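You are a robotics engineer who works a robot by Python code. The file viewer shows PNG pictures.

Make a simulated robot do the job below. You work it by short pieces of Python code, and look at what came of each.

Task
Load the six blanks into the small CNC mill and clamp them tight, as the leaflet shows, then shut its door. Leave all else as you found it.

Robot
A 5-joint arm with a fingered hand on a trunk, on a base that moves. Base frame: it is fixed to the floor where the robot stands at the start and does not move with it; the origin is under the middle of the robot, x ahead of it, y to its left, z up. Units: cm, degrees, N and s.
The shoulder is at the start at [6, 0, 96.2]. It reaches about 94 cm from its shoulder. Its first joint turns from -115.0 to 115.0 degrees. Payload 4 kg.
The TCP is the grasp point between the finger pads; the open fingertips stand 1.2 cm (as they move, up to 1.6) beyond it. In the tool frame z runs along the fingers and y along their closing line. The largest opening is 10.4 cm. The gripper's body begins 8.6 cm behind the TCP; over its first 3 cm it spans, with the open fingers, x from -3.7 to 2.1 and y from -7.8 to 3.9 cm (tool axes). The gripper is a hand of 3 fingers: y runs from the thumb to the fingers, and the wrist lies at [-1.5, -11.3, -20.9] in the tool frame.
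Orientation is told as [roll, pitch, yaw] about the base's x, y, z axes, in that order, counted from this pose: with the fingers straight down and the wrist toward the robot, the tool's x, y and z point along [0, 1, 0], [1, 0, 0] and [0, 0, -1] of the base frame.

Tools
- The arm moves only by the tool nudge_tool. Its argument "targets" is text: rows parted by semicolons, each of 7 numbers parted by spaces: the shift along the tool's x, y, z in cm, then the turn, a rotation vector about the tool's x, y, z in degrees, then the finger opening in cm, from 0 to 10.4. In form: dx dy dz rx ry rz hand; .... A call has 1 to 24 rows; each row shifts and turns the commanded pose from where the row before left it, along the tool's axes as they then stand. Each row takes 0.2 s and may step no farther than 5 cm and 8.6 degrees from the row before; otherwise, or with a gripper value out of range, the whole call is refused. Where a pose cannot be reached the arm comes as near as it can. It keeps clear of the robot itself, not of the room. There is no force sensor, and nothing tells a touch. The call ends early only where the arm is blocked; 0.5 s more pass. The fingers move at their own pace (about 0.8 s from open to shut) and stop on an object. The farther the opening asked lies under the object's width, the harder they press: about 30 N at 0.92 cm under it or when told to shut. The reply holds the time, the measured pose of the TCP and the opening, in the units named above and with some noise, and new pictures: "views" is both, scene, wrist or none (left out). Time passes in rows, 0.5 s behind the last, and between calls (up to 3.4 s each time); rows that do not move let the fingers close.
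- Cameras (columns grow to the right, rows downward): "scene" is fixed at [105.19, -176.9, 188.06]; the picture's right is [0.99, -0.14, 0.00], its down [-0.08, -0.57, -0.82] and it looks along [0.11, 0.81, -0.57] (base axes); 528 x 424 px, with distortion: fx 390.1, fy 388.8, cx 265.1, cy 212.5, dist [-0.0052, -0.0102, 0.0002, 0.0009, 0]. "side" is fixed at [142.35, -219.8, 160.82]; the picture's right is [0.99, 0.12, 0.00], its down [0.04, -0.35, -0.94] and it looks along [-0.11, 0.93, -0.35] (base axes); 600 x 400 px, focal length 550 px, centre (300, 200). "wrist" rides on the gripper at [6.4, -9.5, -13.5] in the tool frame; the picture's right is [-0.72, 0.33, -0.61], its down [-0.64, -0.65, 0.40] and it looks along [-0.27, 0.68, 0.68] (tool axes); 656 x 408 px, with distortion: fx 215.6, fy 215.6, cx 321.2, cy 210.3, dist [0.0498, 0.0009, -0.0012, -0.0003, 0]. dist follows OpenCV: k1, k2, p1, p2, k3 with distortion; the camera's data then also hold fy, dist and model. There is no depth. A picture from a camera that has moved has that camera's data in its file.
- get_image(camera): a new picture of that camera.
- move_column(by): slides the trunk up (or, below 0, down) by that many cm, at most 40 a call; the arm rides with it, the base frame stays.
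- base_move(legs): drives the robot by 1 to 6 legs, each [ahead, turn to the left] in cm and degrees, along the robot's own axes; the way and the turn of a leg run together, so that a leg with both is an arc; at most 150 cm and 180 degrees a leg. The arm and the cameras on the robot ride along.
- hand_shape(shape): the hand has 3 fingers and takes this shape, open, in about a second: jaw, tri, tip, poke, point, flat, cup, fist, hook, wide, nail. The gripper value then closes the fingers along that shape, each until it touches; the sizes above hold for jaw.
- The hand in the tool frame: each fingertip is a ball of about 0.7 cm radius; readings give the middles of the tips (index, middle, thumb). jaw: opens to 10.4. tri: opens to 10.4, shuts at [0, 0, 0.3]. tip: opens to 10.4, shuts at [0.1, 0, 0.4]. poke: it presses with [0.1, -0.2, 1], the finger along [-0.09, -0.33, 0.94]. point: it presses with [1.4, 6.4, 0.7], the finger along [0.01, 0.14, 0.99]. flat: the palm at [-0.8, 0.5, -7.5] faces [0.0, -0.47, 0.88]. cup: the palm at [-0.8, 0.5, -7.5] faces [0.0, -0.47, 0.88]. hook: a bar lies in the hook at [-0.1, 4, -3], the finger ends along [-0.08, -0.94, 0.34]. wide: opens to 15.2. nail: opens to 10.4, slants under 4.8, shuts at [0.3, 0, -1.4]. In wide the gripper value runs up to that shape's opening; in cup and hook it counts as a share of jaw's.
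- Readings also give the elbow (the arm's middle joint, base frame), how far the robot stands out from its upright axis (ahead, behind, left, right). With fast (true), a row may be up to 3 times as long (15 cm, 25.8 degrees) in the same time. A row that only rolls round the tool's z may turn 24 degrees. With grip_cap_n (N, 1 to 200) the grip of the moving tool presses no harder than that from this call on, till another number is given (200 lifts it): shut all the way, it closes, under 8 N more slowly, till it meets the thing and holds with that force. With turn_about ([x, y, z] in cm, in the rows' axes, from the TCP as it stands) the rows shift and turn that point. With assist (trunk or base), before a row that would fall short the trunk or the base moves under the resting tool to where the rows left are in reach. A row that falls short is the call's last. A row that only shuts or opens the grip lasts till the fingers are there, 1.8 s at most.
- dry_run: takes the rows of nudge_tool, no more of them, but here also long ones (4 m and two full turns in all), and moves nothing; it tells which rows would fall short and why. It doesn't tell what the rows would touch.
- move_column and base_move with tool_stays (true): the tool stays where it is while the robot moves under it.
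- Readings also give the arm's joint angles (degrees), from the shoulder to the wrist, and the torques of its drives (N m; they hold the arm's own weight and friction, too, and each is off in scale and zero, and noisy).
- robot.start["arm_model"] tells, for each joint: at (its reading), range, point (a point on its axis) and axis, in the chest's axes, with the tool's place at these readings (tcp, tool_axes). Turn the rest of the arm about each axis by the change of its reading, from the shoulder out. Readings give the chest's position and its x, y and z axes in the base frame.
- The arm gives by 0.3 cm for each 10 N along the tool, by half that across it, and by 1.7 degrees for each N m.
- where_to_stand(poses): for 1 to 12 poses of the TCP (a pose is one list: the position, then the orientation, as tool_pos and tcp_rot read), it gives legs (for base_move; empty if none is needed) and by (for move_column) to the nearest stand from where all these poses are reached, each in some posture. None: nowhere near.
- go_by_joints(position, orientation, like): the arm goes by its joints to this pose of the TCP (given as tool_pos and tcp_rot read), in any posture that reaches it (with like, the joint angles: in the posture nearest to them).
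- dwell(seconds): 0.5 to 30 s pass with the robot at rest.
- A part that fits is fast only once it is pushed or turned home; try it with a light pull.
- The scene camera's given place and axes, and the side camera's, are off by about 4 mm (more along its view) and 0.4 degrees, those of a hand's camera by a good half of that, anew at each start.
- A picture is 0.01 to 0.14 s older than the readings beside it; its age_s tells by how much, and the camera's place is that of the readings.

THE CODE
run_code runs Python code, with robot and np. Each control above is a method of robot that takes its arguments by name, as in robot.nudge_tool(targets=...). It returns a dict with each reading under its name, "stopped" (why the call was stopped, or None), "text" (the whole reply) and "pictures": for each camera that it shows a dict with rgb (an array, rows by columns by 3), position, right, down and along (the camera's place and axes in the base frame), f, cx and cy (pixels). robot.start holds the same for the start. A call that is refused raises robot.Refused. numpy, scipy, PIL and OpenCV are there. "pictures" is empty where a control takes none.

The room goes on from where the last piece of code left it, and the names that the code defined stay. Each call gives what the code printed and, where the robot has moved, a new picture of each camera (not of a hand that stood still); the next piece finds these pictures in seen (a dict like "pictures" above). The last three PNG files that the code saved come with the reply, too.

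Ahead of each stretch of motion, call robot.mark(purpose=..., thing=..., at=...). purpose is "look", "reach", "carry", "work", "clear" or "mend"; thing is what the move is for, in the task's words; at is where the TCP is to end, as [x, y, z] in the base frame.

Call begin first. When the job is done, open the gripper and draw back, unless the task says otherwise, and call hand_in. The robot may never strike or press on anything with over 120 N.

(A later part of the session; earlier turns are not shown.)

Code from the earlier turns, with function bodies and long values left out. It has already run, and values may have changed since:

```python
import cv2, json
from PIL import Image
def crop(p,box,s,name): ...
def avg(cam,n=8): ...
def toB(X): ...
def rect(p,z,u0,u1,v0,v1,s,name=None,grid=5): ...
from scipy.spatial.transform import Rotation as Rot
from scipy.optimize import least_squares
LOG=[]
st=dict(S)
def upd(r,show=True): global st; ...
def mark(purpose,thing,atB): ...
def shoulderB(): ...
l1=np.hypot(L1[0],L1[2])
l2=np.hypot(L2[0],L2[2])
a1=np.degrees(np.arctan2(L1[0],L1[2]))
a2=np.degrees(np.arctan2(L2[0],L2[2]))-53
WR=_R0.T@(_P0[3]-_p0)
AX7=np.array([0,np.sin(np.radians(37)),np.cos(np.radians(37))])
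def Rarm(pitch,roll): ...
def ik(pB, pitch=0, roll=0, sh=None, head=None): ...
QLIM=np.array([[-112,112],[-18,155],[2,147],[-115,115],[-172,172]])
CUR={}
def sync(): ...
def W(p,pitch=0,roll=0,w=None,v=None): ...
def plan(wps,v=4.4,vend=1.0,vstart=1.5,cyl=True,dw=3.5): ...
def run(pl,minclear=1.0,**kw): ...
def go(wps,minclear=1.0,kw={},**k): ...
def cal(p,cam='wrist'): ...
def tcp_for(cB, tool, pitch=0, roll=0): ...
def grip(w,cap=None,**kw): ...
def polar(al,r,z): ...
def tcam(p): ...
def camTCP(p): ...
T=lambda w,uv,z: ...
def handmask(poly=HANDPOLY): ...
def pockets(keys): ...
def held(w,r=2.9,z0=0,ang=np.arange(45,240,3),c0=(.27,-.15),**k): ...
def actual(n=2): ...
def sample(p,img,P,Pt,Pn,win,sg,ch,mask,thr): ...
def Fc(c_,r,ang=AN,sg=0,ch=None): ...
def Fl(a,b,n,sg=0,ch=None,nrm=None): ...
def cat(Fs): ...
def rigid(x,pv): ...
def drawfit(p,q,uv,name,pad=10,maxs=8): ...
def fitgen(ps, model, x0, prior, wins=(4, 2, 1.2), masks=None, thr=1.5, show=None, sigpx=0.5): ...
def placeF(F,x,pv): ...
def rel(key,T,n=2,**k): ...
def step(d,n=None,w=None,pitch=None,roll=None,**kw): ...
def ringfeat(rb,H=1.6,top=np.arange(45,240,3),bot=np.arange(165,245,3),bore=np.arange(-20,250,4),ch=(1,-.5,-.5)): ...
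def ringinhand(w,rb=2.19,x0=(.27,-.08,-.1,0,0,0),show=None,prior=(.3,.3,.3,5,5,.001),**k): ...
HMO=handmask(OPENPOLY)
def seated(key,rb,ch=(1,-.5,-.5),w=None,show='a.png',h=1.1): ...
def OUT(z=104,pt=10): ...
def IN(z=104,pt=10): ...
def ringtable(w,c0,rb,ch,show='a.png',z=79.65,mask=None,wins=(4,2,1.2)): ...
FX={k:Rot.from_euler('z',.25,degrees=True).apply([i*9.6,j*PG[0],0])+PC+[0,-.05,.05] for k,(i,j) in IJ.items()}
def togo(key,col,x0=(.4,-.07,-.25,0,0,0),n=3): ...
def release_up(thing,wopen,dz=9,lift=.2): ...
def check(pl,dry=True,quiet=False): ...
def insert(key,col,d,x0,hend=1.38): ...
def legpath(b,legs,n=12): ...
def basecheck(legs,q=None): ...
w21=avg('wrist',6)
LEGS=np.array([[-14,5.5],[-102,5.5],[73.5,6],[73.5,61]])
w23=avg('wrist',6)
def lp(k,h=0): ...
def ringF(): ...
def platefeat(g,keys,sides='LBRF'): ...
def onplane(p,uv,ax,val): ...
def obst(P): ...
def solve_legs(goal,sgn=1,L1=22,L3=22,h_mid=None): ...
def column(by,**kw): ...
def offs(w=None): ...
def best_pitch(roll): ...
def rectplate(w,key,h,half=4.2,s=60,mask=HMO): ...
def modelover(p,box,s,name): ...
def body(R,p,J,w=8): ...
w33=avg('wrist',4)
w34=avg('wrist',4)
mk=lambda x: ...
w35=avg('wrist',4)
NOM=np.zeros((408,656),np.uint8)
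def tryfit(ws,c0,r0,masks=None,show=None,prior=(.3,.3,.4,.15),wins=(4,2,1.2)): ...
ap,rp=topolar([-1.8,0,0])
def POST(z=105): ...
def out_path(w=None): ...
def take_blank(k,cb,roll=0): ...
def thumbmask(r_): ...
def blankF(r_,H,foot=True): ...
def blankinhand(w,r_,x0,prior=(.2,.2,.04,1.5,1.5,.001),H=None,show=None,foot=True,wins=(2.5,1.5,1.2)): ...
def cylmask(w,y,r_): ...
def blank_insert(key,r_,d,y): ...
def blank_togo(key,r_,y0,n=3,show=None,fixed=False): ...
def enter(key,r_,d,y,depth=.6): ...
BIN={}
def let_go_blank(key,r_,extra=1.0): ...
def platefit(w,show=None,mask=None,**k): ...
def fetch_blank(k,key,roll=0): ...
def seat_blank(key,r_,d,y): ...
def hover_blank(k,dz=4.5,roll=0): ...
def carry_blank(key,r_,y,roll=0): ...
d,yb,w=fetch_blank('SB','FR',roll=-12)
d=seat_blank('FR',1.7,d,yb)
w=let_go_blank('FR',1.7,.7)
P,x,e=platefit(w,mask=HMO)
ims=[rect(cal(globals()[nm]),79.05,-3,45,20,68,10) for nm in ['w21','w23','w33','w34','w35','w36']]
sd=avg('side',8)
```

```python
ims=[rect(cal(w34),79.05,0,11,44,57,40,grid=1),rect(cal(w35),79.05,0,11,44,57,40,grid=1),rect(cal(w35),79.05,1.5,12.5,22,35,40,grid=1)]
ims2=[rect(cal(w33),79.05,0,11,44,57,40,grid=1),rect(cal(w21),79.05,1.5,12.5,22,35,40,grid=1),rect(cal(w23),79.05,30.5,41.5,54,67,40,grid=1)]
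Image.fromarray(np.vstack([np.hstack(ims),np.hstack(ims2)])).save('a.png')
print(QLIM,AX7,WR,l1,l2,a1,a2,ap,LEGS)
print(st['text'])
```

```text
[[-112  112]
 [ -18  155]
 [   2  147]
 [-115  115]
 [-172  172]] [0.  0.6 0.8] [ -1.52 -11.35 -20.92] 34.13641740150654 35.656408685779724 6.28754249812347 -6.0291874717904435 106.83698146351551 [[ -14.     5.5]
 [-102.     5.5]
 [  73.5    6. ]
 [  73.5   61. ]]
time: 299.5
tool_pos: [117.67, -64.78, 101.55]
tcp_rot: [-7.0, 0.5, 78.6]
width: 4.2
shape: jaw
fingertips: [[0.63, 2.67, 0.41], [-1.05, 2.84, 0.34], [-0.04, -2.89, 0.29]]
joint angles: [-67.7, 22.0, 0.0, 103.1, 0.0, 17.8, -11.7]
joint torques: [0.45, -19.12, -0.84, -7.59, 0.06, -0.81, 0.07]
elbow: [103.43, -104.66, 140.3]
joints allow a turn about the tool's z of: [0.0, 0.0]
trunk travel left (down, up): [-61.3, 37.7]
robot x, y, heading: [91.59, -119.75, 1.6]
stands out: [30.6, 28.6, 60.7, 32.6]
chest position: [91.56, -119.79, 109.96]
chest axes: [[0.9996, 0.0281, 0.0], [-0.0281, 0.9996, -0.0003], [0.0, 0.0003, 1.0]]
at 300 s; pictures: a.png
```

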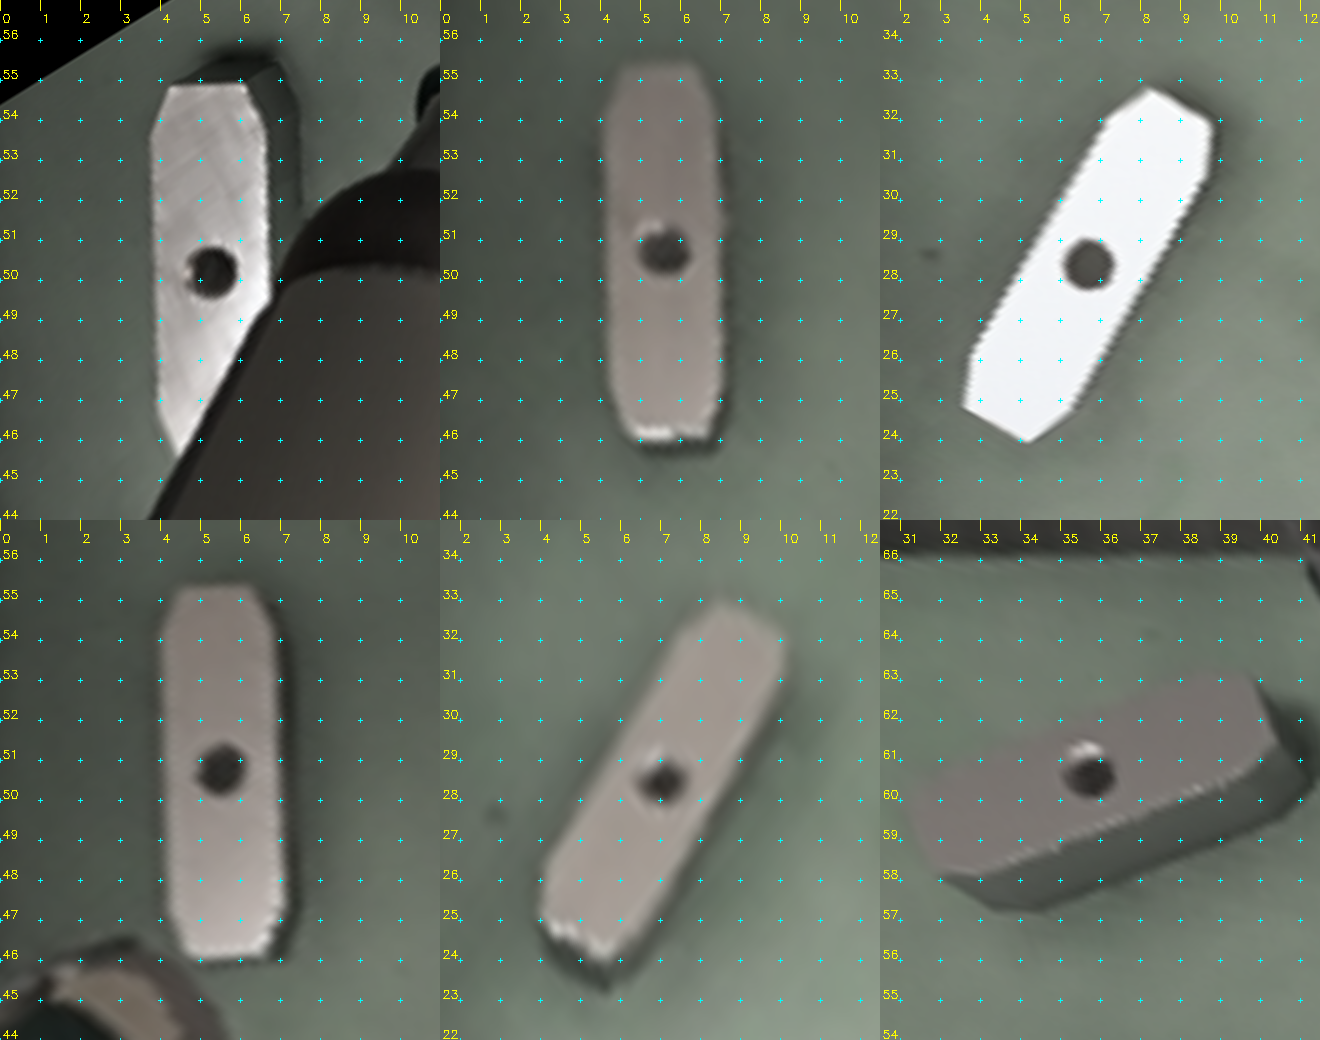

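```python
def strapF(g,hole=True,n=1):
    L,Wd,e,c,rh=g
    V_=[(L,-e),(L,e),(c,Wd),(-c,Wd),(-L,e),(-L,-e),(-c,-Wd),(c,-Wd)];Fs=[]
    for i in range(8):
        a,b=np.array(V_[i]+(0,)),np.array(V_[(i+1)%8]+(0,));a,b=a+(b-a)*.08,b+(a-b)*.08
        Fs.append(Fl(a,b,[8,5,26,5][i%4]*n))
    if hole: Fs.append(Fc([0,0,0],rh,np.arange(0,360,12.),0))
    return cat(Fs)
def poseF(F,c,yaw,tilt=(0,0)):
    R=(Rot.from_rotvec([tilt[0],tilt[1],0],degrees=True)*Rot.from_euler('z',yaw,degrees=True)).as_matrix();return [F[0]@R.T+c,F[1]@R.T,F[2]@R.T,F[3],F[4]]
G0=[4.7,1.47,.95,3.5,.63]
for nm,c,yw in [('w35',(5.6,50.65),91),('w35',(6.7,28.4),60),('w33',(5.5,50.7),91),('w33',(36,60.8),20),('w23',(35.7,60.7),21),('w34',(5.25,50.15),91),('w21',(7,28.5),60)]:
    p=cal(globals()[nm])
    x,e=fitgen([p],lambda x,i:poseF(strapF(x[3:]),np.r_[x[:2],79.05],x[2]),np.r_[c,yw,G0],[.3,.3,3,.2,.2,.2,.2,.2],wins=(2,1.2,1),masks=[np.zeros((408,656),np.uint8)])
    print(nm,x,e)
def ori(al,ydir):
    # pitch, roll that keep the closing line level at heading ydir when the arm's plane heads al
    psi=np.radians(ydir-al)
    f=lambda x:(Rarm(*x)[:,1]-[np.cos(psi),np.sin(psi),0])
    return least_squares(f,[5,-np.degrees(psi)*1.4]).x
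for psi in (-40,-30,-20,-10,10,20,30,35,40,45):
    x=ori(0,psi);R=Rarm(*x);print(psi,x,'tilt',np.degrees(np.arccos(-R[2,2])).round(1))
```

```text
w35 [ 5.58 50.7  91.33  4.67  1.41  0.88  3.42  0.58] (118, 0.1)
w35 [ 6.71 28.38 59.87  4.62  1.42  0.9   3.44  0.62] (118, 0.1)
w33 [ 5.54 50.73 91.85  4.62  1.42  0.88  3.46  0.59] (118, 0.09)
w33 [35.94 60.77 21.17  4.63  1.42  0.86  3.46  0.56] (118, 0.1)
w23 [35.76 60.65 20.62  4.61  1.43  0.89  3.41  0.56] (118, 0.12)
w34 [ 5.29 50.2  91.58  4.7   1.43  0.93  3.51  0.64] (94, 0.09)
w21 [ 7.04 28.47 60.55  4.65  1.41  0.9   3.45  0.5 ] (118, 0.1)
-40 [-14.78  53.6 ] tilt 39.2
-30 [-7.02 38.76] tilt 25.8
-20 [-2.82 25.36] tilt 15.9
-10 [-0.67 12.56] tilt 7.6
10 [ -0.67 -12.56] tilt 7.6
20 [ -2.82 -25.36] tilt 15.9
30 [ -7.02 -38.76] tilt 25.8
35 [-10.28 -45.91] tilt 31.8
40 [-14.78 -53.6 ] tilt 39.2
45 [-21.33 -62.3 ] tilt 48.9
at 300 s; pictures: none, as the robot has not moved
```

```python
GS=[4.64,1.42,.89,3.45,.59];ZS=79.05
def pose_y(c,ydir,tool=(0,0,0),sh=None,head=None):
    # TCP, pitch, roll with level closing line at heading ydir and tool point at c
    sh_=shoulderB() if sh is None else sh;al=np.degrees(np.arctan2(*(np.array(c)-sh_)[1::-1]));p=np.array(c,float)
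    for i in range(6):
        pi_,ro=ori(al,ydir);R,q,J=ik(p,pi_,ro,sh,head);p=np.array(c,float)-R@np.array(tool,float);al=np.degrees(np.arctan2(*(J[2]-J[0])[1::-1]))
    return p,pi_,ro,al
def clears(R,p,J,w,k=4):
    S_=body(R,p,J,w);P=np.array([s[0] for s in S_]);rad=np.array([s[1] for s in S_]);o={}
    for nm,d in obst(P).items():
        for s,dd in zip(S_,d-rad): o[(nm,s[2])]=min(o.get((nm,s[2]),99),dd)
    return [(a,round(float(b),1)) for a,b in sorted(o.items(),key=lambda t:t[1])[:k]]
for yd in (57,60,63):
    p,pi_,ro,al=pose_y([6.9,28.4,78.85],yd,(.1,0,.35));R,q,J=ik(p,pi_,ro);print(yd,p,round(pi_,1),round(ro,1),round(al,1),q.round(),clears(R,p,J,10.4))
    for key in ('SR','SM'):
        g=tcp_for(FX[key]+[0,0,4.4],(.1,0,.35),pi_,ro);R,q,J=ik(g,pi_,ro);print('   ',key,'yaw',np.degrees(np.arctan2(R[1,1],R[0,1]))+60-yd,clears(R,g,J,9,3))
for yd in (85,90):
    p,pi_,ro,al=pose_y(FX['SR']+[0,0,4.4],yd,(.1,0,.35));R,q,J=ik(p,pi_,ro);print(yd,p,round(pi_,1),round(ro,1),round(al,1),q.round(),clears(R,p,J,10.4))
```

```text
57 [ 7.12 28.26 79.1 ] -9.1 43.5 90.3 [-38.  61.  84. -11.  43.] [(('leaflet', 'palm'), -0.1), (('right wall', 'cam'), 1.6), (('leaflet', 'finger'), 2.6), (('right wall', 'thumb'), 3.9)]
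    SR yaw 83.84647765612499 [(('right wall', 'fore'), 1.1), (('right wall', 'wrist'), 1.6), (('right wall', 'palm'), 7.4)]
    SM yaw 91.341023272178 [(('right wall', 'fore'), 6.7), (('right wall', 'wrist'), 9.6), (('sill', 'thumb'), 9.7)]
60 [ 7.11 28.28 79.12] -7.3 39.4 90.4 [-38.  61.  83.  -8.  39.] [(('leaflet', 'palm'), 0.2), (('right wall', 'cam'), 1.3), (('leaflet', 'finger'), 2.9), (('right wall', 'thumb'), 4.2)]
    SR yaw 83.8598391755786 [(('right wall', 'fore'), 1.2), (('right wall', 'wrist'), 2.0), (('right wall', 'palm'), 7.8)]
    SM yaw 91.34604245305894 [(('right wall', 'fore'), 6.7), (('sill', 'thumb'), 9.7), (('right wall', 'wrist'), 10.0)]
63 [ 7.1  28.3  79.13] -5.8 35.4 90.6 [-38.  61.  81.  -5.  35.] [(('leaflet', 'palm'), 0.5), (('right wall', 'cam'), 1.0), (('leaflet', 'finger'), 3.3), (('right wall', 'thumb'), 4.5)]
    SR yaw 83.8746849589948 [(('right wall', 'fore'), 1.2), (('right wall', 'wrist'), 2.4), (('right wall', 'palm'), 8.1)]
    SM yaw 91.35161865274836 [(('right wall', 'fore'), 6.8), (('sill', 'thumb'), 9.7), (('right wall', 'wrist'), 10.5)]
85 [-17.74  13.03  97.12] -6.7 37.9 114.4 [-62.  29. 106.   1.  38.] [(('right wall', 'fore'), 1.2), (('right wall', 'wrist'), 2.1), (('right wall', 'palm'), 7.9), (('right wall', 'cam'), 8.4)]
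90 [-17.76  13.05  97.14] -4.4 31.4 114.6 [-62.  30. 103.   6.  31.] [(('right wall', 'fore'), 1.3), (('right wall', 'wrist'), 2.7), (('right wall', 'palm'), 8.4), (('right wall', 'cam'), 8.9)]
at 300 s; pictures: none, as the robot has not moved
```

```python
for yd in (120,125,130,135,140):
    p,pi_,ro,al=pose_y([6.9,28.4,78.85],yd,(.1,0,.35));R,q,J=ik(p,pi_,ro);print(yd,p,round(pi_,1),round(ro,1),round(al,1),q.round(),'tilt',np.degrees(np.arccos(-R[2,2])).round(),clears(R,p,J,6),'cam',p+R@[6.9,-10.4,-14.4])
    for key in ('SR','SM'):
        g=tcp_for(FX[key]+[0,0,4.4],(.1,0,.35),pi_,ro);R,q,J=ik(g,pi_,ro);print('   ',key,'yaw',np.degrees(np.arctan2(R[1,1],R[0,1]))+60-yd,clears(R,g,J,4,3),'cam',g+R@[6.9,-10.4,-14.4])
for r in LOG[::-1]:
    if r.get('shape') not in (None,'jaw'): print(r['shape'],r['fingertips'],r['width'])
print({r.get('shape') for r in LOG})
```

```text
120 [ 6.87 28.38 79.21] -5.1 -33.4 93.9 [-42.  61.  77.  -0. -33.] tilt 22.0 [(('right wall', 'cam'), 1.1), (('right wall', 'palm'), 2.3), (('right wall', 'finger'), 2.6), (('leaflet', 'thumb'), 4.3)] cam [ 1.92 13.51 90.06]
    SR yaw 84.32393012900732 [(('right wall', 'fore'), 4.1), (('right wall', 'wrist'), 6.0), (('right wall', 'cam'), 11.7)] cam [-16.39  -2.56 108.06]
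    SM yaw 91.52039088427085 [(('right wall', 'fore'), 9.4), (('sill', 'thumb'), 12.2), (('sill', 'finger'), 13.6)] cam [-24.04  -2.28 108.06]
125 [ 6.84 28.36 79.21] -7.4 -39.7 94.3 [-42.  61.  79.  -4. -40.] tilt 27.0 [(('right wall', 'palm'), 1.7), (('right wall', 'cam'), 1.7), (('right wall', 'finger'), 2.0), (('leaflet', 'thumb'), 4.0)] cam [ 2.48 12.61 89.  ]
    SR yaw 84.37117159727771 [(('right wall', 'fore'), 4.4), (('right wall', 'wrist'), 5.9), (('right wall', 'cam'), 11.5)] cam [-15.49  -3.16 107.  ]
    SM yaw 91.53813980688477 [(('right wall', 'fore'), 9.7), (('sill', 'thumb'), 12.4), (('sill', 'finger'), 13.5)] cam [-23.09  -2.76 107.  ]
130 [ 6.82 28.33 79.2 ] -10.5 -46.4 94.7 [-43.  60.  82. -10. -46.] tilt 32.0 [(('right wall', 'palm'), 1.1), (('right wall', 'finger'), 1.5), (('right wall', 'cam'), 2.3), (('right wall', 'wrist'), 3.7)] cam [ 3.14 11.67 87.68]
    SR yaw 84.41902380350069 [(('right wall', 'fore'), 4.8), (('right wall', 'wrist'), 5.7), (('right wall', 'cam'), 10.6)] cam [-14.48  -3.73 105.68]
    SM yaw 91.55611983848166 [(('right wall', 'fore'), 10.0), (('sill', 'thumb'), 12.6), (('sill', 'finger'), 13.3)] cam [-22.02  -3.21 105.68]
135 [ 6.8  28.3  79.18] -14.8 -53.6 95.0 [-43.  60.  85. -17. -54.] tilt 39.0 [(('right wall', 'palm'), 0.5), (('right wall', 'finger'), 1.0), (('right wall', 'cam'), 3.1), (('right wall', 'wrist'), 3.4)] cam [ 3.94 10.73 85.99]
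    SR yaw 84.4677231440374 [(('right wall', 'fore'), 5.1), (('right wall', 'wrist'), 5.5), (('right wall', 'cam'), 9.8)] cam [-13.35  -4.26 103.99]
    SM yaw 91.57441257627434 [(('right wall', 'fore'), 10.3), (('sill', 'thumb'), 12.7), (('right wall', 'wrist'), 13.0)] cam [-20.85  -3.6  103.99]
140 [ 6.78 28.25 79.16] -20.7 -61.6 95.4 [-43.  61.  89. -28. -62.] tilt 48.0 [(('right wall', 'palm'), 0.0), (('right wall', 'finger'), 0.6), (('right wall', 'wrist'), 3.1), (('leaflet', 'thumb'), 3.3)] cam [ 4.9   9.83 83.67]
    SR yaw 84.51809755594167 [(('right wall', 'fore'), 5.5), (('right wall', 'wrist'), 5.5), (('right wall', 'cam'), 8.8)] cam [-12.09  -4.67 101.67]
    SM yaw 91.59333642041506 [(('right wall', 'fore'), 10.6), (('sill', 'cam'), 12.2), (('right wall', 'wrist'), 12.4)] cam [-19.56  -3.85 101.67]
{'jaw'}
at 300 s; pictures: none, as the robot has not moved
```

```python
S1=np.array([6.85,28.42,ZS]);YD=125.5
g,pi_,ro,al=pose_y(S1+[0.2,0,3.6],YD,(.1,0,.35))
mark('reach','strap',g)
def shape(s):
    r=upd(robot.hand_shape(shape=s));CUR['w']=10.4 if s!='wide' else 15.2;print(s,st['fingertips'],st['width']);return r
wps=out_path(5.2)+[W(polar(93,40,100),4,-18),W(polar(92.3,56,92),-5,-36),W(g+[.2,-1,3],pi_,ro),W(g,pi_,ro,v=2)]
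w0=CUR['w'];CUR['w']=10.4;pl=plan(wps,vend=1);print(check(pl));CUR['w']=w0
for i,k in enumerate(pl): print(i,k['p'].round(1),k['q'].round(),round(k['w'],1),clears(k['R'],k['p'],k['J'],k['w'],2))
```

```text
21 rows; q [-68. -16.  81.  -6. -41.] [-40.  56. 139.  31.  -0.] ok clear 1.7 ('right wall', 'palm', 20) every row is in reach
(True, np.float64(1.731562939011305))
0 [-17.8   6.1 102.1] [-68.  19. 107.  17. -11.] 9.3 [(('right wall', 'fore'), 5.5), (('right wall', 'wrist'), 5.7)]
1 [-16.4   2.9 102.7] [-68.  13. 114.  16.  -8.] 7.4 [(('right wall', 'fore'), 5.8), (('right wall', 'wrist'), 5.8)]
2 [-14.4  -0.7 103.3] [-68.   7. 121.  17.  -6.] 5.6 [(('right wall', 'wrist'), 6.1), (('right wall', 'fore'), 7.0)]
3 [-12.   -4.2 103.8] [-67.   1. 127.  18.  -4.] 5.2 [(('right wall', 'wrist'), 6.4), (('right wall', 'palm'), 7.7)]
4 [ -8.7  -6.7 104.2] [-65.  -5. 132.  21.  -3.] 5.2 [(('right wall', 'palm'), 6.3), (('right wall', 'finger'), 6.4)]
5 [ -5.   -8.8 104.6] [-61. -10. 135.  25.  -1.] 5.2 [(('right wall', 'finger'), 3.9), (('right wall', 'palm'), 4.3)]
6 [ -1.2 -10.5 104.9] [-56. -15. 138.  30.  -0.] 5.2 [(('right wall', 'finger'), 3.7), (('right wall', 'palm'), 4.3)]
7 [  2.8 -10.2 104.8] [-50. -16. 139.  31.  -1.] 5.2 [(('right wall', 'finger'), 4.2), (('right wall', 'palm'), 4.7)]
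8 [  5.7  -7.6 103.3] [-45. -12. 139.  25.  -7.] 5.2 [(('right wall', 'finger'), 4.4), (('right wall', 'palm'), 4.9)]
9 [  8.1  -4.7 101.4] [-41.  -7. 138.  17. -13.] 5.2 [(('right wall', 'palm'), 5.8), (('right wall', 'finger'), 5.8)]
10 [ 9.  -1.3 99.3] [-40.   1. 136.  10. -20.] 5.2 [(('right wall', 'palm'), 5.9), (('right wall', 'finger'), 6.1)]
11 [ 9.   2.5 97.3] [-41.   8. 132.   4. -26.] 5.2 [(('right wall', 'palm'), 5.3), (('right wall', 'finger'), 5.6)]
12 [ 9.   6.3 95.4] [-41.  15. 127.  -1. -30.] 5.2 [(('right wall', 'palm'), 4.8), (('right wall', 'finger'), 5.1)]
13 [ 8.9 10.1 93.6] [-41.  22. 122.  -4. -34.] 5.2 [(('right wall', 'palm'), 4.3), (('right wall', 'cam'), 4.7)]
14 [ 8.8 13.9 91.8] [-41.  28. 115.  -6. -36.] 5.2 [(('right wall', 'cam'), 3.2), (('right wall', 'palm'), 4.0)]
15 [ 8.5 17.9 90.4] [-41.  35. 108.  -5. -38.] 5.2 [(('right wall', 'cam'), 2.9), (('right wall', 'palm'), 3.5)]
16 [ 8.  21.9 89.2] [-42.  41.  99.  -4. -39.] 5.2 [(('right wall', 'cam'), 2.6), (('right wall', 'palm'), 2.9)]
17 [ 7.5 25.3 87.7] [-42.  47.  91.  -2. -40.] 5.2 [(('right wall', 'palm'), 2.3), (('right wall', 'cam'), 2.3)]
18 [ 7.2 27.3 86.1] [-42.  51.  85.  -1. -41.] 5.2 [(('right wall', 'palm'), 1.9), (('right wall', 'cam'), 2.1)]
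19 [ 7.1 28.1 84.3] [-42.  54.  83.  -2. -41.] 5.2 [(('right wall', 'palm'), 1.8), (('right wall', 'cam'), 1.9)]
20 [ 7.  28.4 83. ] [-42.  56.  81.  -2. -41.] 5.2 [(('right wall', 'palm'), 1.7), (('right wall', 'cam'), 1.9)]
at 300 s; pictures: scene, wrist, side
```

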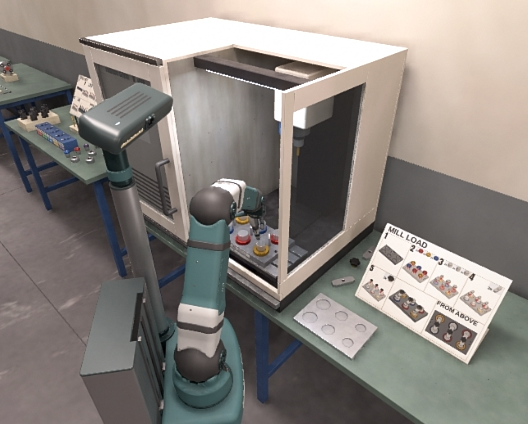

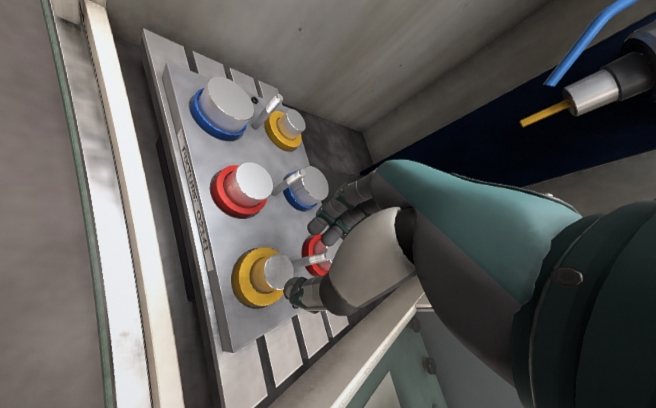

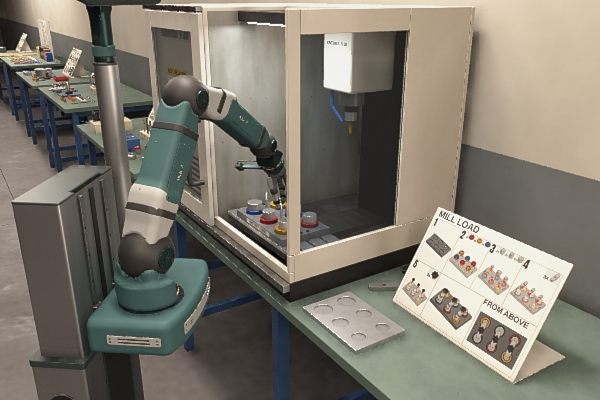

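```python
mark('reach','strap',g)
shape('tip');sync()
pl=plan(wps,vend=1);run(pl,minclear=1.2)
print(st['fingertips'])
w50=avg('wrist',5);print('offs',offs(w50))
crop(w50,(230,170,400,330),6,'a.png');rect(cal(w50),ZS,0,14,21,36,40,'b.png',grid=1)
sd=avg('side',6);crop(sd,(260,190,420,320),6,'c.png')
```

```text
t 300.4 stop None | tcpB [-18.53   8.   101.51] w 9.82 q [-67.7, 22.0, 103.2, 17.7, -11.7] | base [  7.31 -47.07 109.96] 52.1
tip [[0.07, 5.79, 0.13], [-0.9, -0.41, -4.27], [0.05, -5.79, 0.15]] 9.82
t 305.6 stop None | tcpB [ 6.71 28.44 82.86] w 5.16 q [-42.3, 56.1, 81.4, -2.4, -40.3] | base [  7.31 -47.07 109.96] 52.1
[[-0.07, 3.24, 0.37], [-0.87, -0.4, -4.61], [-0.06, -3.43, 0.36]]
offs [-0.27  0.09 -0.08]
at 306 s; pictures: scene, wrist, side, a.png, b.png, c.png
```

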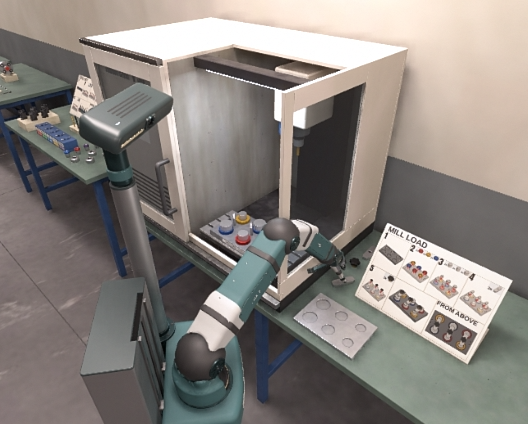

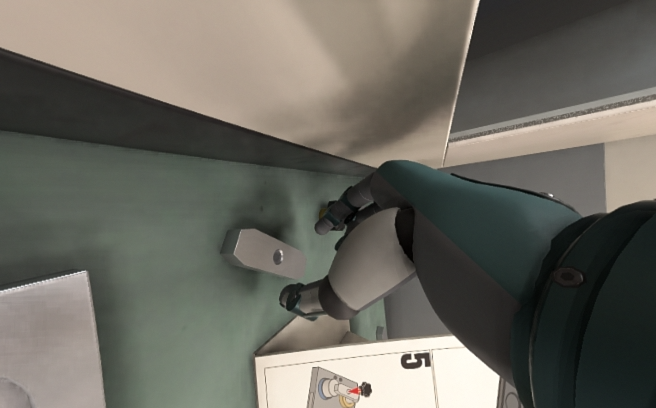

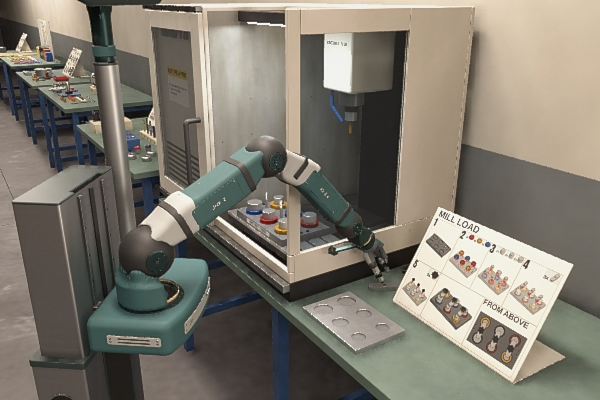

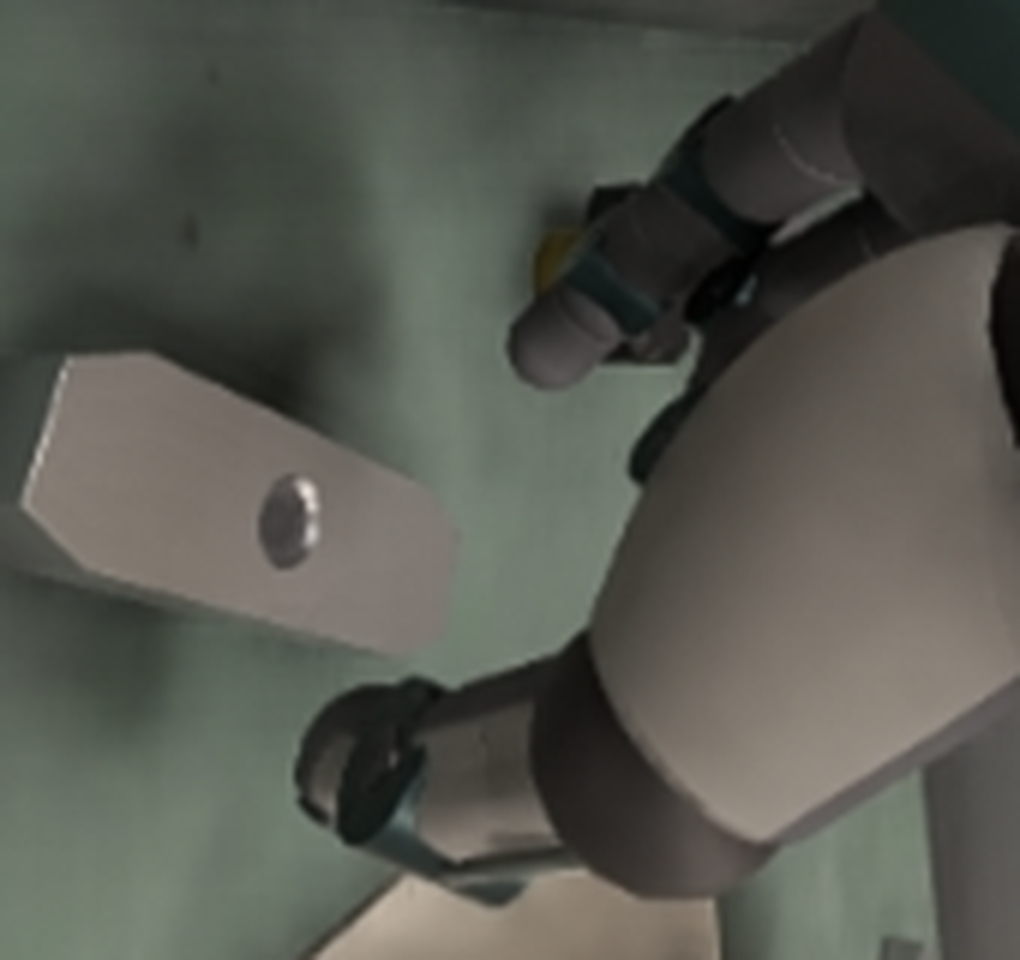

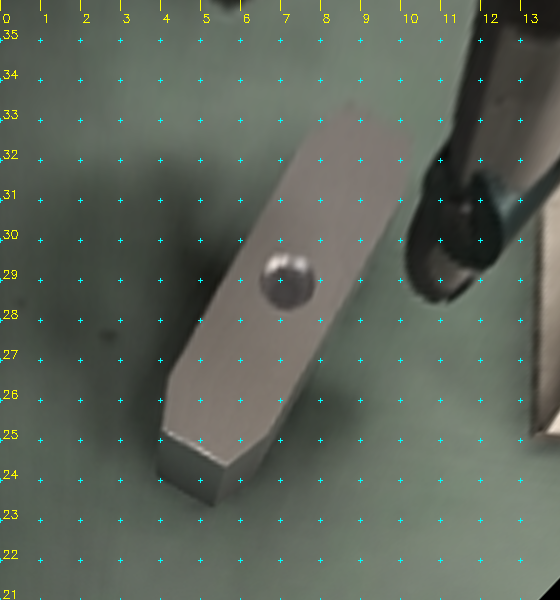

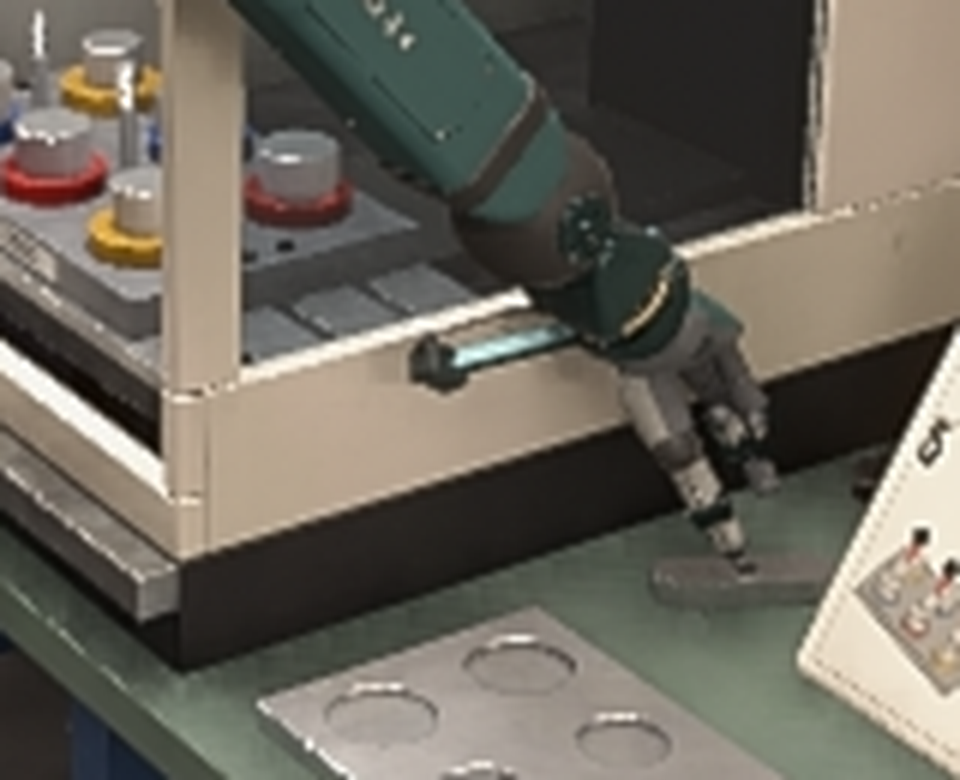

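```python
def tipmask(w_):
    # thumb and index for the tip shape at opening w_
    d=(5.16-w_)/2
    m=handmask(np.array([[274+d*6.5,335],[276+d*6.5,292-d*11],[286+d*6.5,280-d*11],[304+d*6,279-d*11],[322,276-d*9],[328,258],[333,240],[352,222],[385,154],[656,190],[656,408],[268,408]],np.int32))
    cv2.fillPoly(m,[np.array([[311-d*4,228+d*7],[316-d*4,238+d*7],[328-d*4,238+d*7],[360,225],[385,154],[345,182],[322-d*2,203+d*5]],np.int32)],1);return m
SF=strapF(GS)
def fitstrap(ws,c,yaw,masks,prior=(.5,.5,.3,3),show=None,wins=(4,2,1.2,1)):
    return fitgen([cal(w) for w in ws],lambda x,i:poseF(SF,x[:3],x[3]),np.r_[c,yaw],prior,wins=wins,masks=masks,show=show)
x,e=fitstrap([w50],[7.1,28.9,ZS],60,[tipmask(5.16)],show='a.png');print(x,e)
x2,e=fitgen([cal(w50)],lambda x,i:poseF(strapF(x[4:]),x[:3],x[3]),np.r_[x,GS],[.5,.5,.3,3,.03,.05,.05,.05,.1],wins=(1.5,1),masks=[tipmask(5.16)]);print(x2,e)
for t in (1.0,):
    Fb=lambda t:poseF(cat([Fl([-GS[0],GS[2],-t],[-GS[0],-GS[2],-t],15,nrm=[-1,0,0])]),x[:3],x[3])
    z,e=fitgen([cal(w50)],lambda z,i:Fb(z[0]),[t],[1],wins=(4,2,1),masks=[NOM],thr=.8,show='b.png');print('thick',z,e)
```

```text
[ 7.09 28.68 79.21 60.36] (110, 0.12)
[ 7.07 28.57 79.36 60.45  4.65  1.4   0.9   3.44  0.66] (108, 0.11)
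thick [1.43] (15, 0.09)
at 306 s; pictures: a.png, b.png
```

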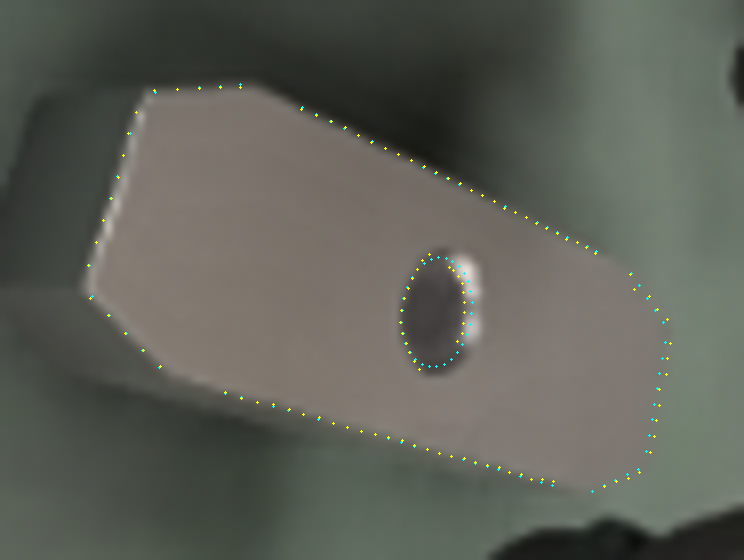

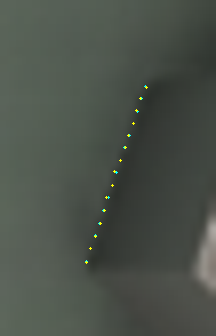

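```python
TS=1.4;ZS=79.42;GS=[4.6,1.39,.88,3.42,.64];SF=strapF(GS)
x,e=fitstrap([w50],[7.05,28.5,ZS],60.4,[tipmask(5.16)],prior=(.5,.5,.15,3),show='a.png');print(x,e)
S1=x.copy();TIPC=np.array([-.05,0,.37])
g,pi_,ro,al=pose_y(S1[:3]+[0,0,-.5],YD,TIPC);print(g,pi_,ro)
mark('reach','strap',g)
go([W(g+[.05,0,1.2],pi_,ro,v=1.8),W(g+[.05,0,0],pi_,ro,v=1,w=4.6)],vend=.5,minclear=1.0)
w51=avg('wrist',4);print('offs',offs(w51),st['fingertips'],st['joint torques'][:4])
x,e=fitstrap([w51],S1[:3],S1[3],[tipmask(4.6)],prior=(.3,.3,.1,2),show='b.png');print(x,e)
R,pa=camTCP(w51);print('strap top centre in tool',R.T@(x[:3]-pa),'tips rel',[ (pa+R@np.array(t)-x[:3]).round(2) for t in st['fingertips']])
crop(w51,(230,170,400,330),6,'a.png')
```

```text
[ 7.03 28.44 79.47 60.43] (112, 0.11)
[ 6.85 28.32 79.28] -7.701974099904054 -40.40918770489445
t 306.7 stop None | tcpB [ 6.78 28.51 79.25] w 4.3 q [-42.3, 60.8, 79.3, -5.0, -40.3] | base [  7.31 -47.07 109.96] 52.1
offs [-0.14  0.21 -0.06] [[0.0, 2.86, 0.39], [-0.87, -0.4, -4.61], [0.0, -2.84, 0.29]] [0.12, -26.38, -0.91, -5.58]
[ 7.   28.26 79.42 60.9 ] (72, 0.11)
strap top centre in tool [-0.15 -0.38 -0.18] tips rel [array([-1.78,  2.71, -0.57]), array([-1.11, -0.83,  4.27]), array([ 1.49, -1.95, -0.5 ])]
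at 307 s; pictures: scene, wrist, side, b.png, a.png
```

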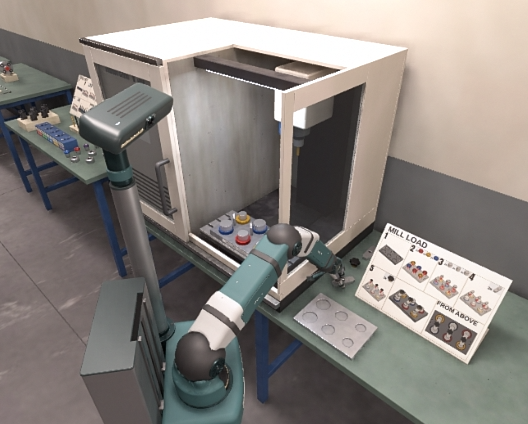

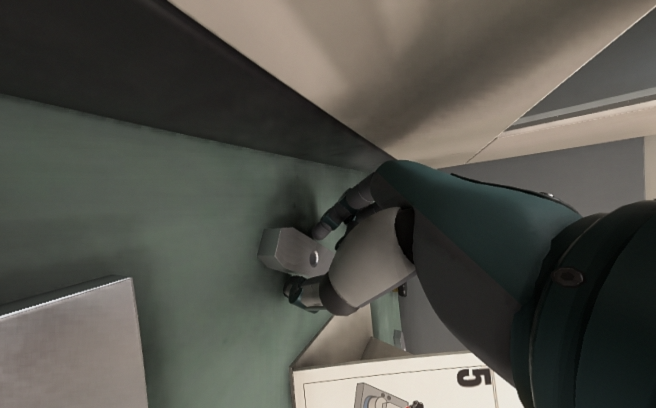

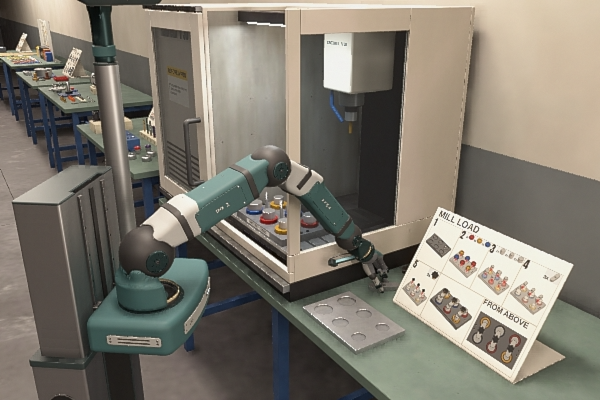

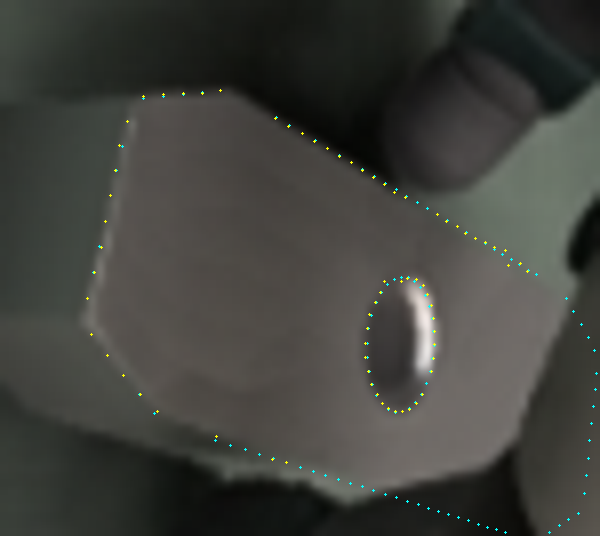

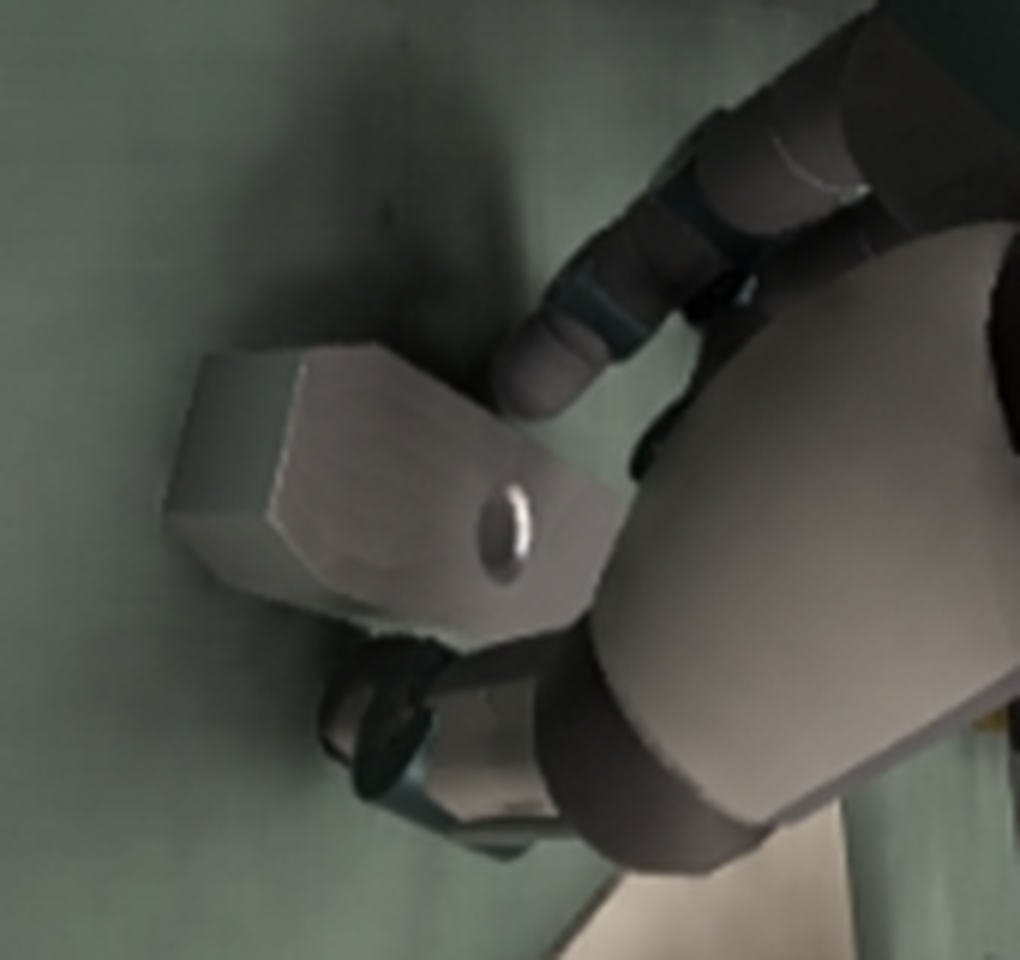

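```python
step([.12,-.32,0],1,w=3.8)
grip(1.6,18)
w52=avg('wrist',4);print(st['joint torques'][:4])
x,e=fitstrap([w52],x[:3],x[3],[tipmask(3.0)],prior=(.3,.3,.1,8),show='b.png');print(x,e)
R,pa=camTCP(w52);print('strap top centre in tool',R.T@(x[:3]-pa),'tips rel',[ (pa+R@np.array(t)-x[:3]).round(2) for t in st['fingertips']])
crop(w52,(230,170,400,330),6,'a.png')
```

```text
t 307.4 stop None | tcpB [ 6.91 28.11 79.3 ] w 3.49 q [-42.2, 60.3, 80.5, -5.7, -40.4] | base [  7.31 -47.07 109.96] 52.1
t 308.1 stop None | tcpB [ 6.93 28.1  79.28] w 2.93 q [-42.2, 60.3, 80.5, -5.6, -40.4] | base [  7.31 -47.07 109.96] 52.1
tips [[0.14, 2.0, 0.35], [-0.93, -0.42, -5.0], [-0.02, -2.04, 0.29]]
[-0.67, -26.38, -0.82, -5.79]
[ 7.09 28.17 79.6  57.64] (58, 0.21)
strap top centre in tool [-0.19 -0.12 -0.17] tips rel [array([-1.27,  1.69, -0.62]), array([-1.1 , -1.16,  4.63]), array([ 1.16, -1.53, -0.49])]
at 308 s; pictures: scene, wrist, side, b.png, a.png
```

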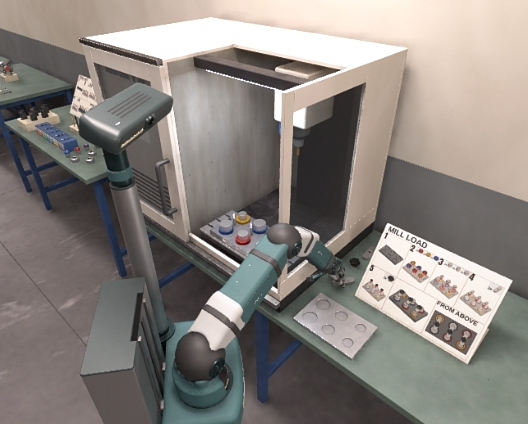

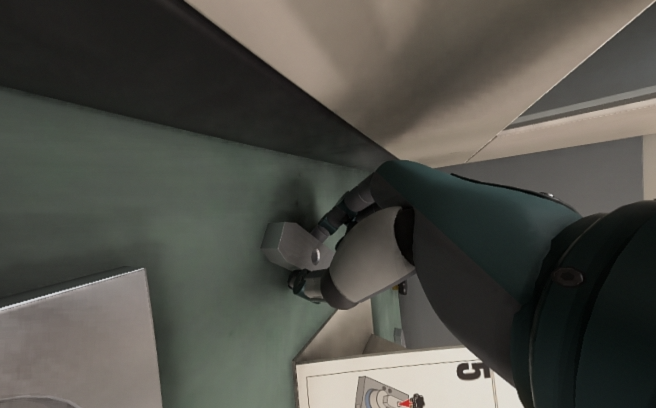

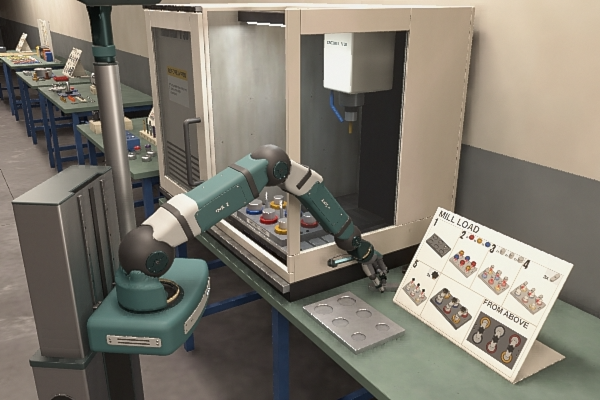

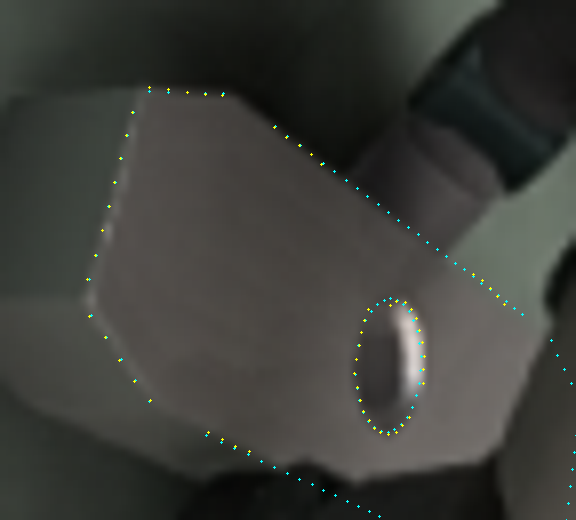

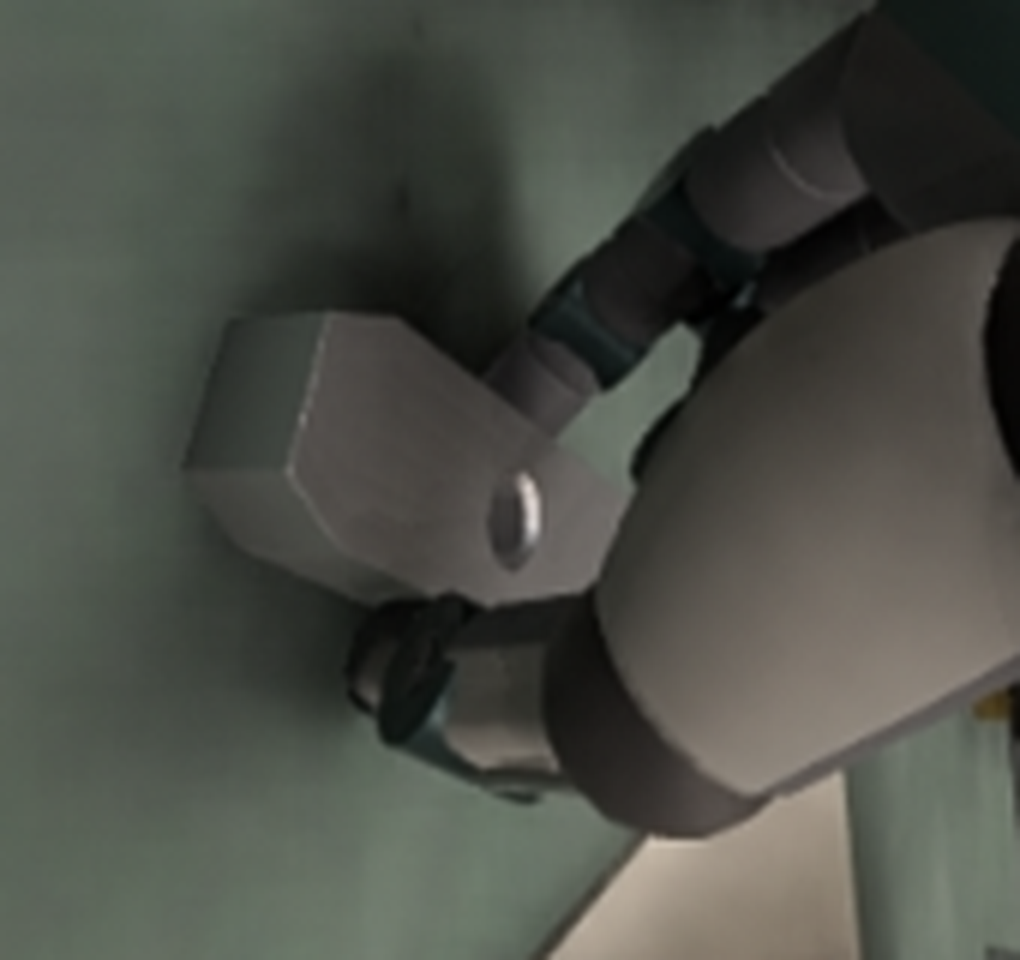

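```python
def strap3D(Rs,ts,camB):
    # visible edges of the strap (own frame) for a camera at camB
    L,Wd,e,c,rh=GS;V_=np.array([(L,-e),(L,e),(c,Wd),(-c,Wd),(-L,e),(-L,-e),(-c,-Wd),(c,-Wd)]);cl=Rs.T@(camB-ts);Fs=[strapF(GS)];vis=[]
    for i in range(8):
        a,b=V_[i],V_[(i+1)%8];t=(b-a)/np.linalg.norm(b-a);n=np.array([t[1],-t[0]]);s=(cl[:2]-a)@n/np.linalg.norm(cl[:2]-a);vis.append(s)
        if s>.2: Fs.append(Fl(np.r_[a+(b-a)*.1,-TS],np.r_[b+(a-b)*.1,-TS],[10,6,20,6][i%4],nrm=[0,0,-1]))
    for i in range(8):
        if max(vis[i],vis[i-1])>.2 and (min(vis[i],vis[i-1])>.2 or min(vis[i],vis[i-1])<-.02):
            a=V_[i];d=cl[:2]-a;Fs.append(Fl(np.r_[a,-.15],np.r_[a,-TS+.15],6,nrm=np.r_[d[1],-d[0],0]/np.linalg.norm(d)))
    return cat(Fs)
def fit6(w,F,Rs,ts,mask,prior=(.2,.2,.15,4,4,4),show=None,wins=(3,1.8,1.2,1),thr=1.):
    F=[F[0]@Rs.T,F[1]@Rs.T,F[2]@Rs.T,F[3],F[4]]
    x,e=fitgen([cal(w)],lambda x,i:placeF(F,x,ts),np.zeros(6),prior,wins=wins,masks=[mask],show=show,thr=thr)
    return Rot.from_rotvec(x[3:],degrees=True).as_matrix()@Rs,ts+x[:3],e
def thumb_only(w_):
    d=(5.16-w_)/2
    return handmask(np.array([[274+d*6.5,335],[276+d*6.5,292-d*11],[286+d*6.5,280-d*11],[304+d*6,279-d*11],[322,276-d*9],[328,258],[333,240],[352,222],[385,154],[656,190],[656,408],[268,408]],np.int32))
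def strap_inhand(w,H,show=None,**k):
    R,pa=camTCP(w);Rs,ts=R@H[0],pa+R@H[1]
    Rs,ts,e=fit6(w,strap3D(Rs,ts,toB(w['position'])),Rs,ts,thumb_only(3.0),show=show,**k)
    H2=(R.T@Rs,R.T@(ts-pa));print('strap in tool',H2[1],'moved',H2[1]-H[1],Rot.from_matrix(H[0].T@H2[0]).as_rotvec(degrees=True).round(1),'| yaw %.1f'%np.degrees(np.arctan2(Rs[1,0],Rs[0,0])),'tilt (about long, cross) ',np.degrees(np.arcsin([Rs[2,1],-Rs[2,0]])).round(1),'z %.2f'%ts[2],e);return H2
R,pa=camTCP(w52);H=(R.T@Rot.from_euler('z',57.6,degrees=True).as_matrix(),R.T@(np.array([7.09,28.2,79.5])-pa))
H=strap_inhand(w52,H,show='c.png')
mark('carry','strap',FX['SR']+[0,0,5])
go([W(CUR['p']+[.05,-.1,1.2],pi_,ro,v=1),W(CUR['p']+[.3,-1,4],pi_,ro)],vstart=.5,vend=1.5,minclear=1)
w53=avg('wrist',4);H=strap_inhand(w53,H,show='b.png');crop(w53,(230,170,400,330),6,'a.png');print(st['joint torques'][:4])
```

```text
strap in tool [-0.24 -0.09 -0.12] moved [-0.08  0.   -0.05] [-0.4 -0.8 -0.7] | yaw 56.9 tilt (about long, cross)  [-0.4 -0.8] z 79.58 (106, 0.11)
t 309.2 stop None | tcpB [ 7.12 27.13 83.06] w 2.65 q [-42.1, 54.1, 85.2, -4.2, -40.5] | base [  7.31 -47.07 109.95] 52.1
strap in tool [-0.19 -0.2  -0.02] moved [ 0.06 -0.11  0.1 ] [-0.8  5.5 -1.9] | yaw 54.9 tilt (about long, cross)  [-1.2  4.6] z 83.34 (61, 0.34)
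[0.44, -28.67, -0.67, -7.0]
at 309 s; pictures: scene, wrist, side, c.png, b.png, a.png
```

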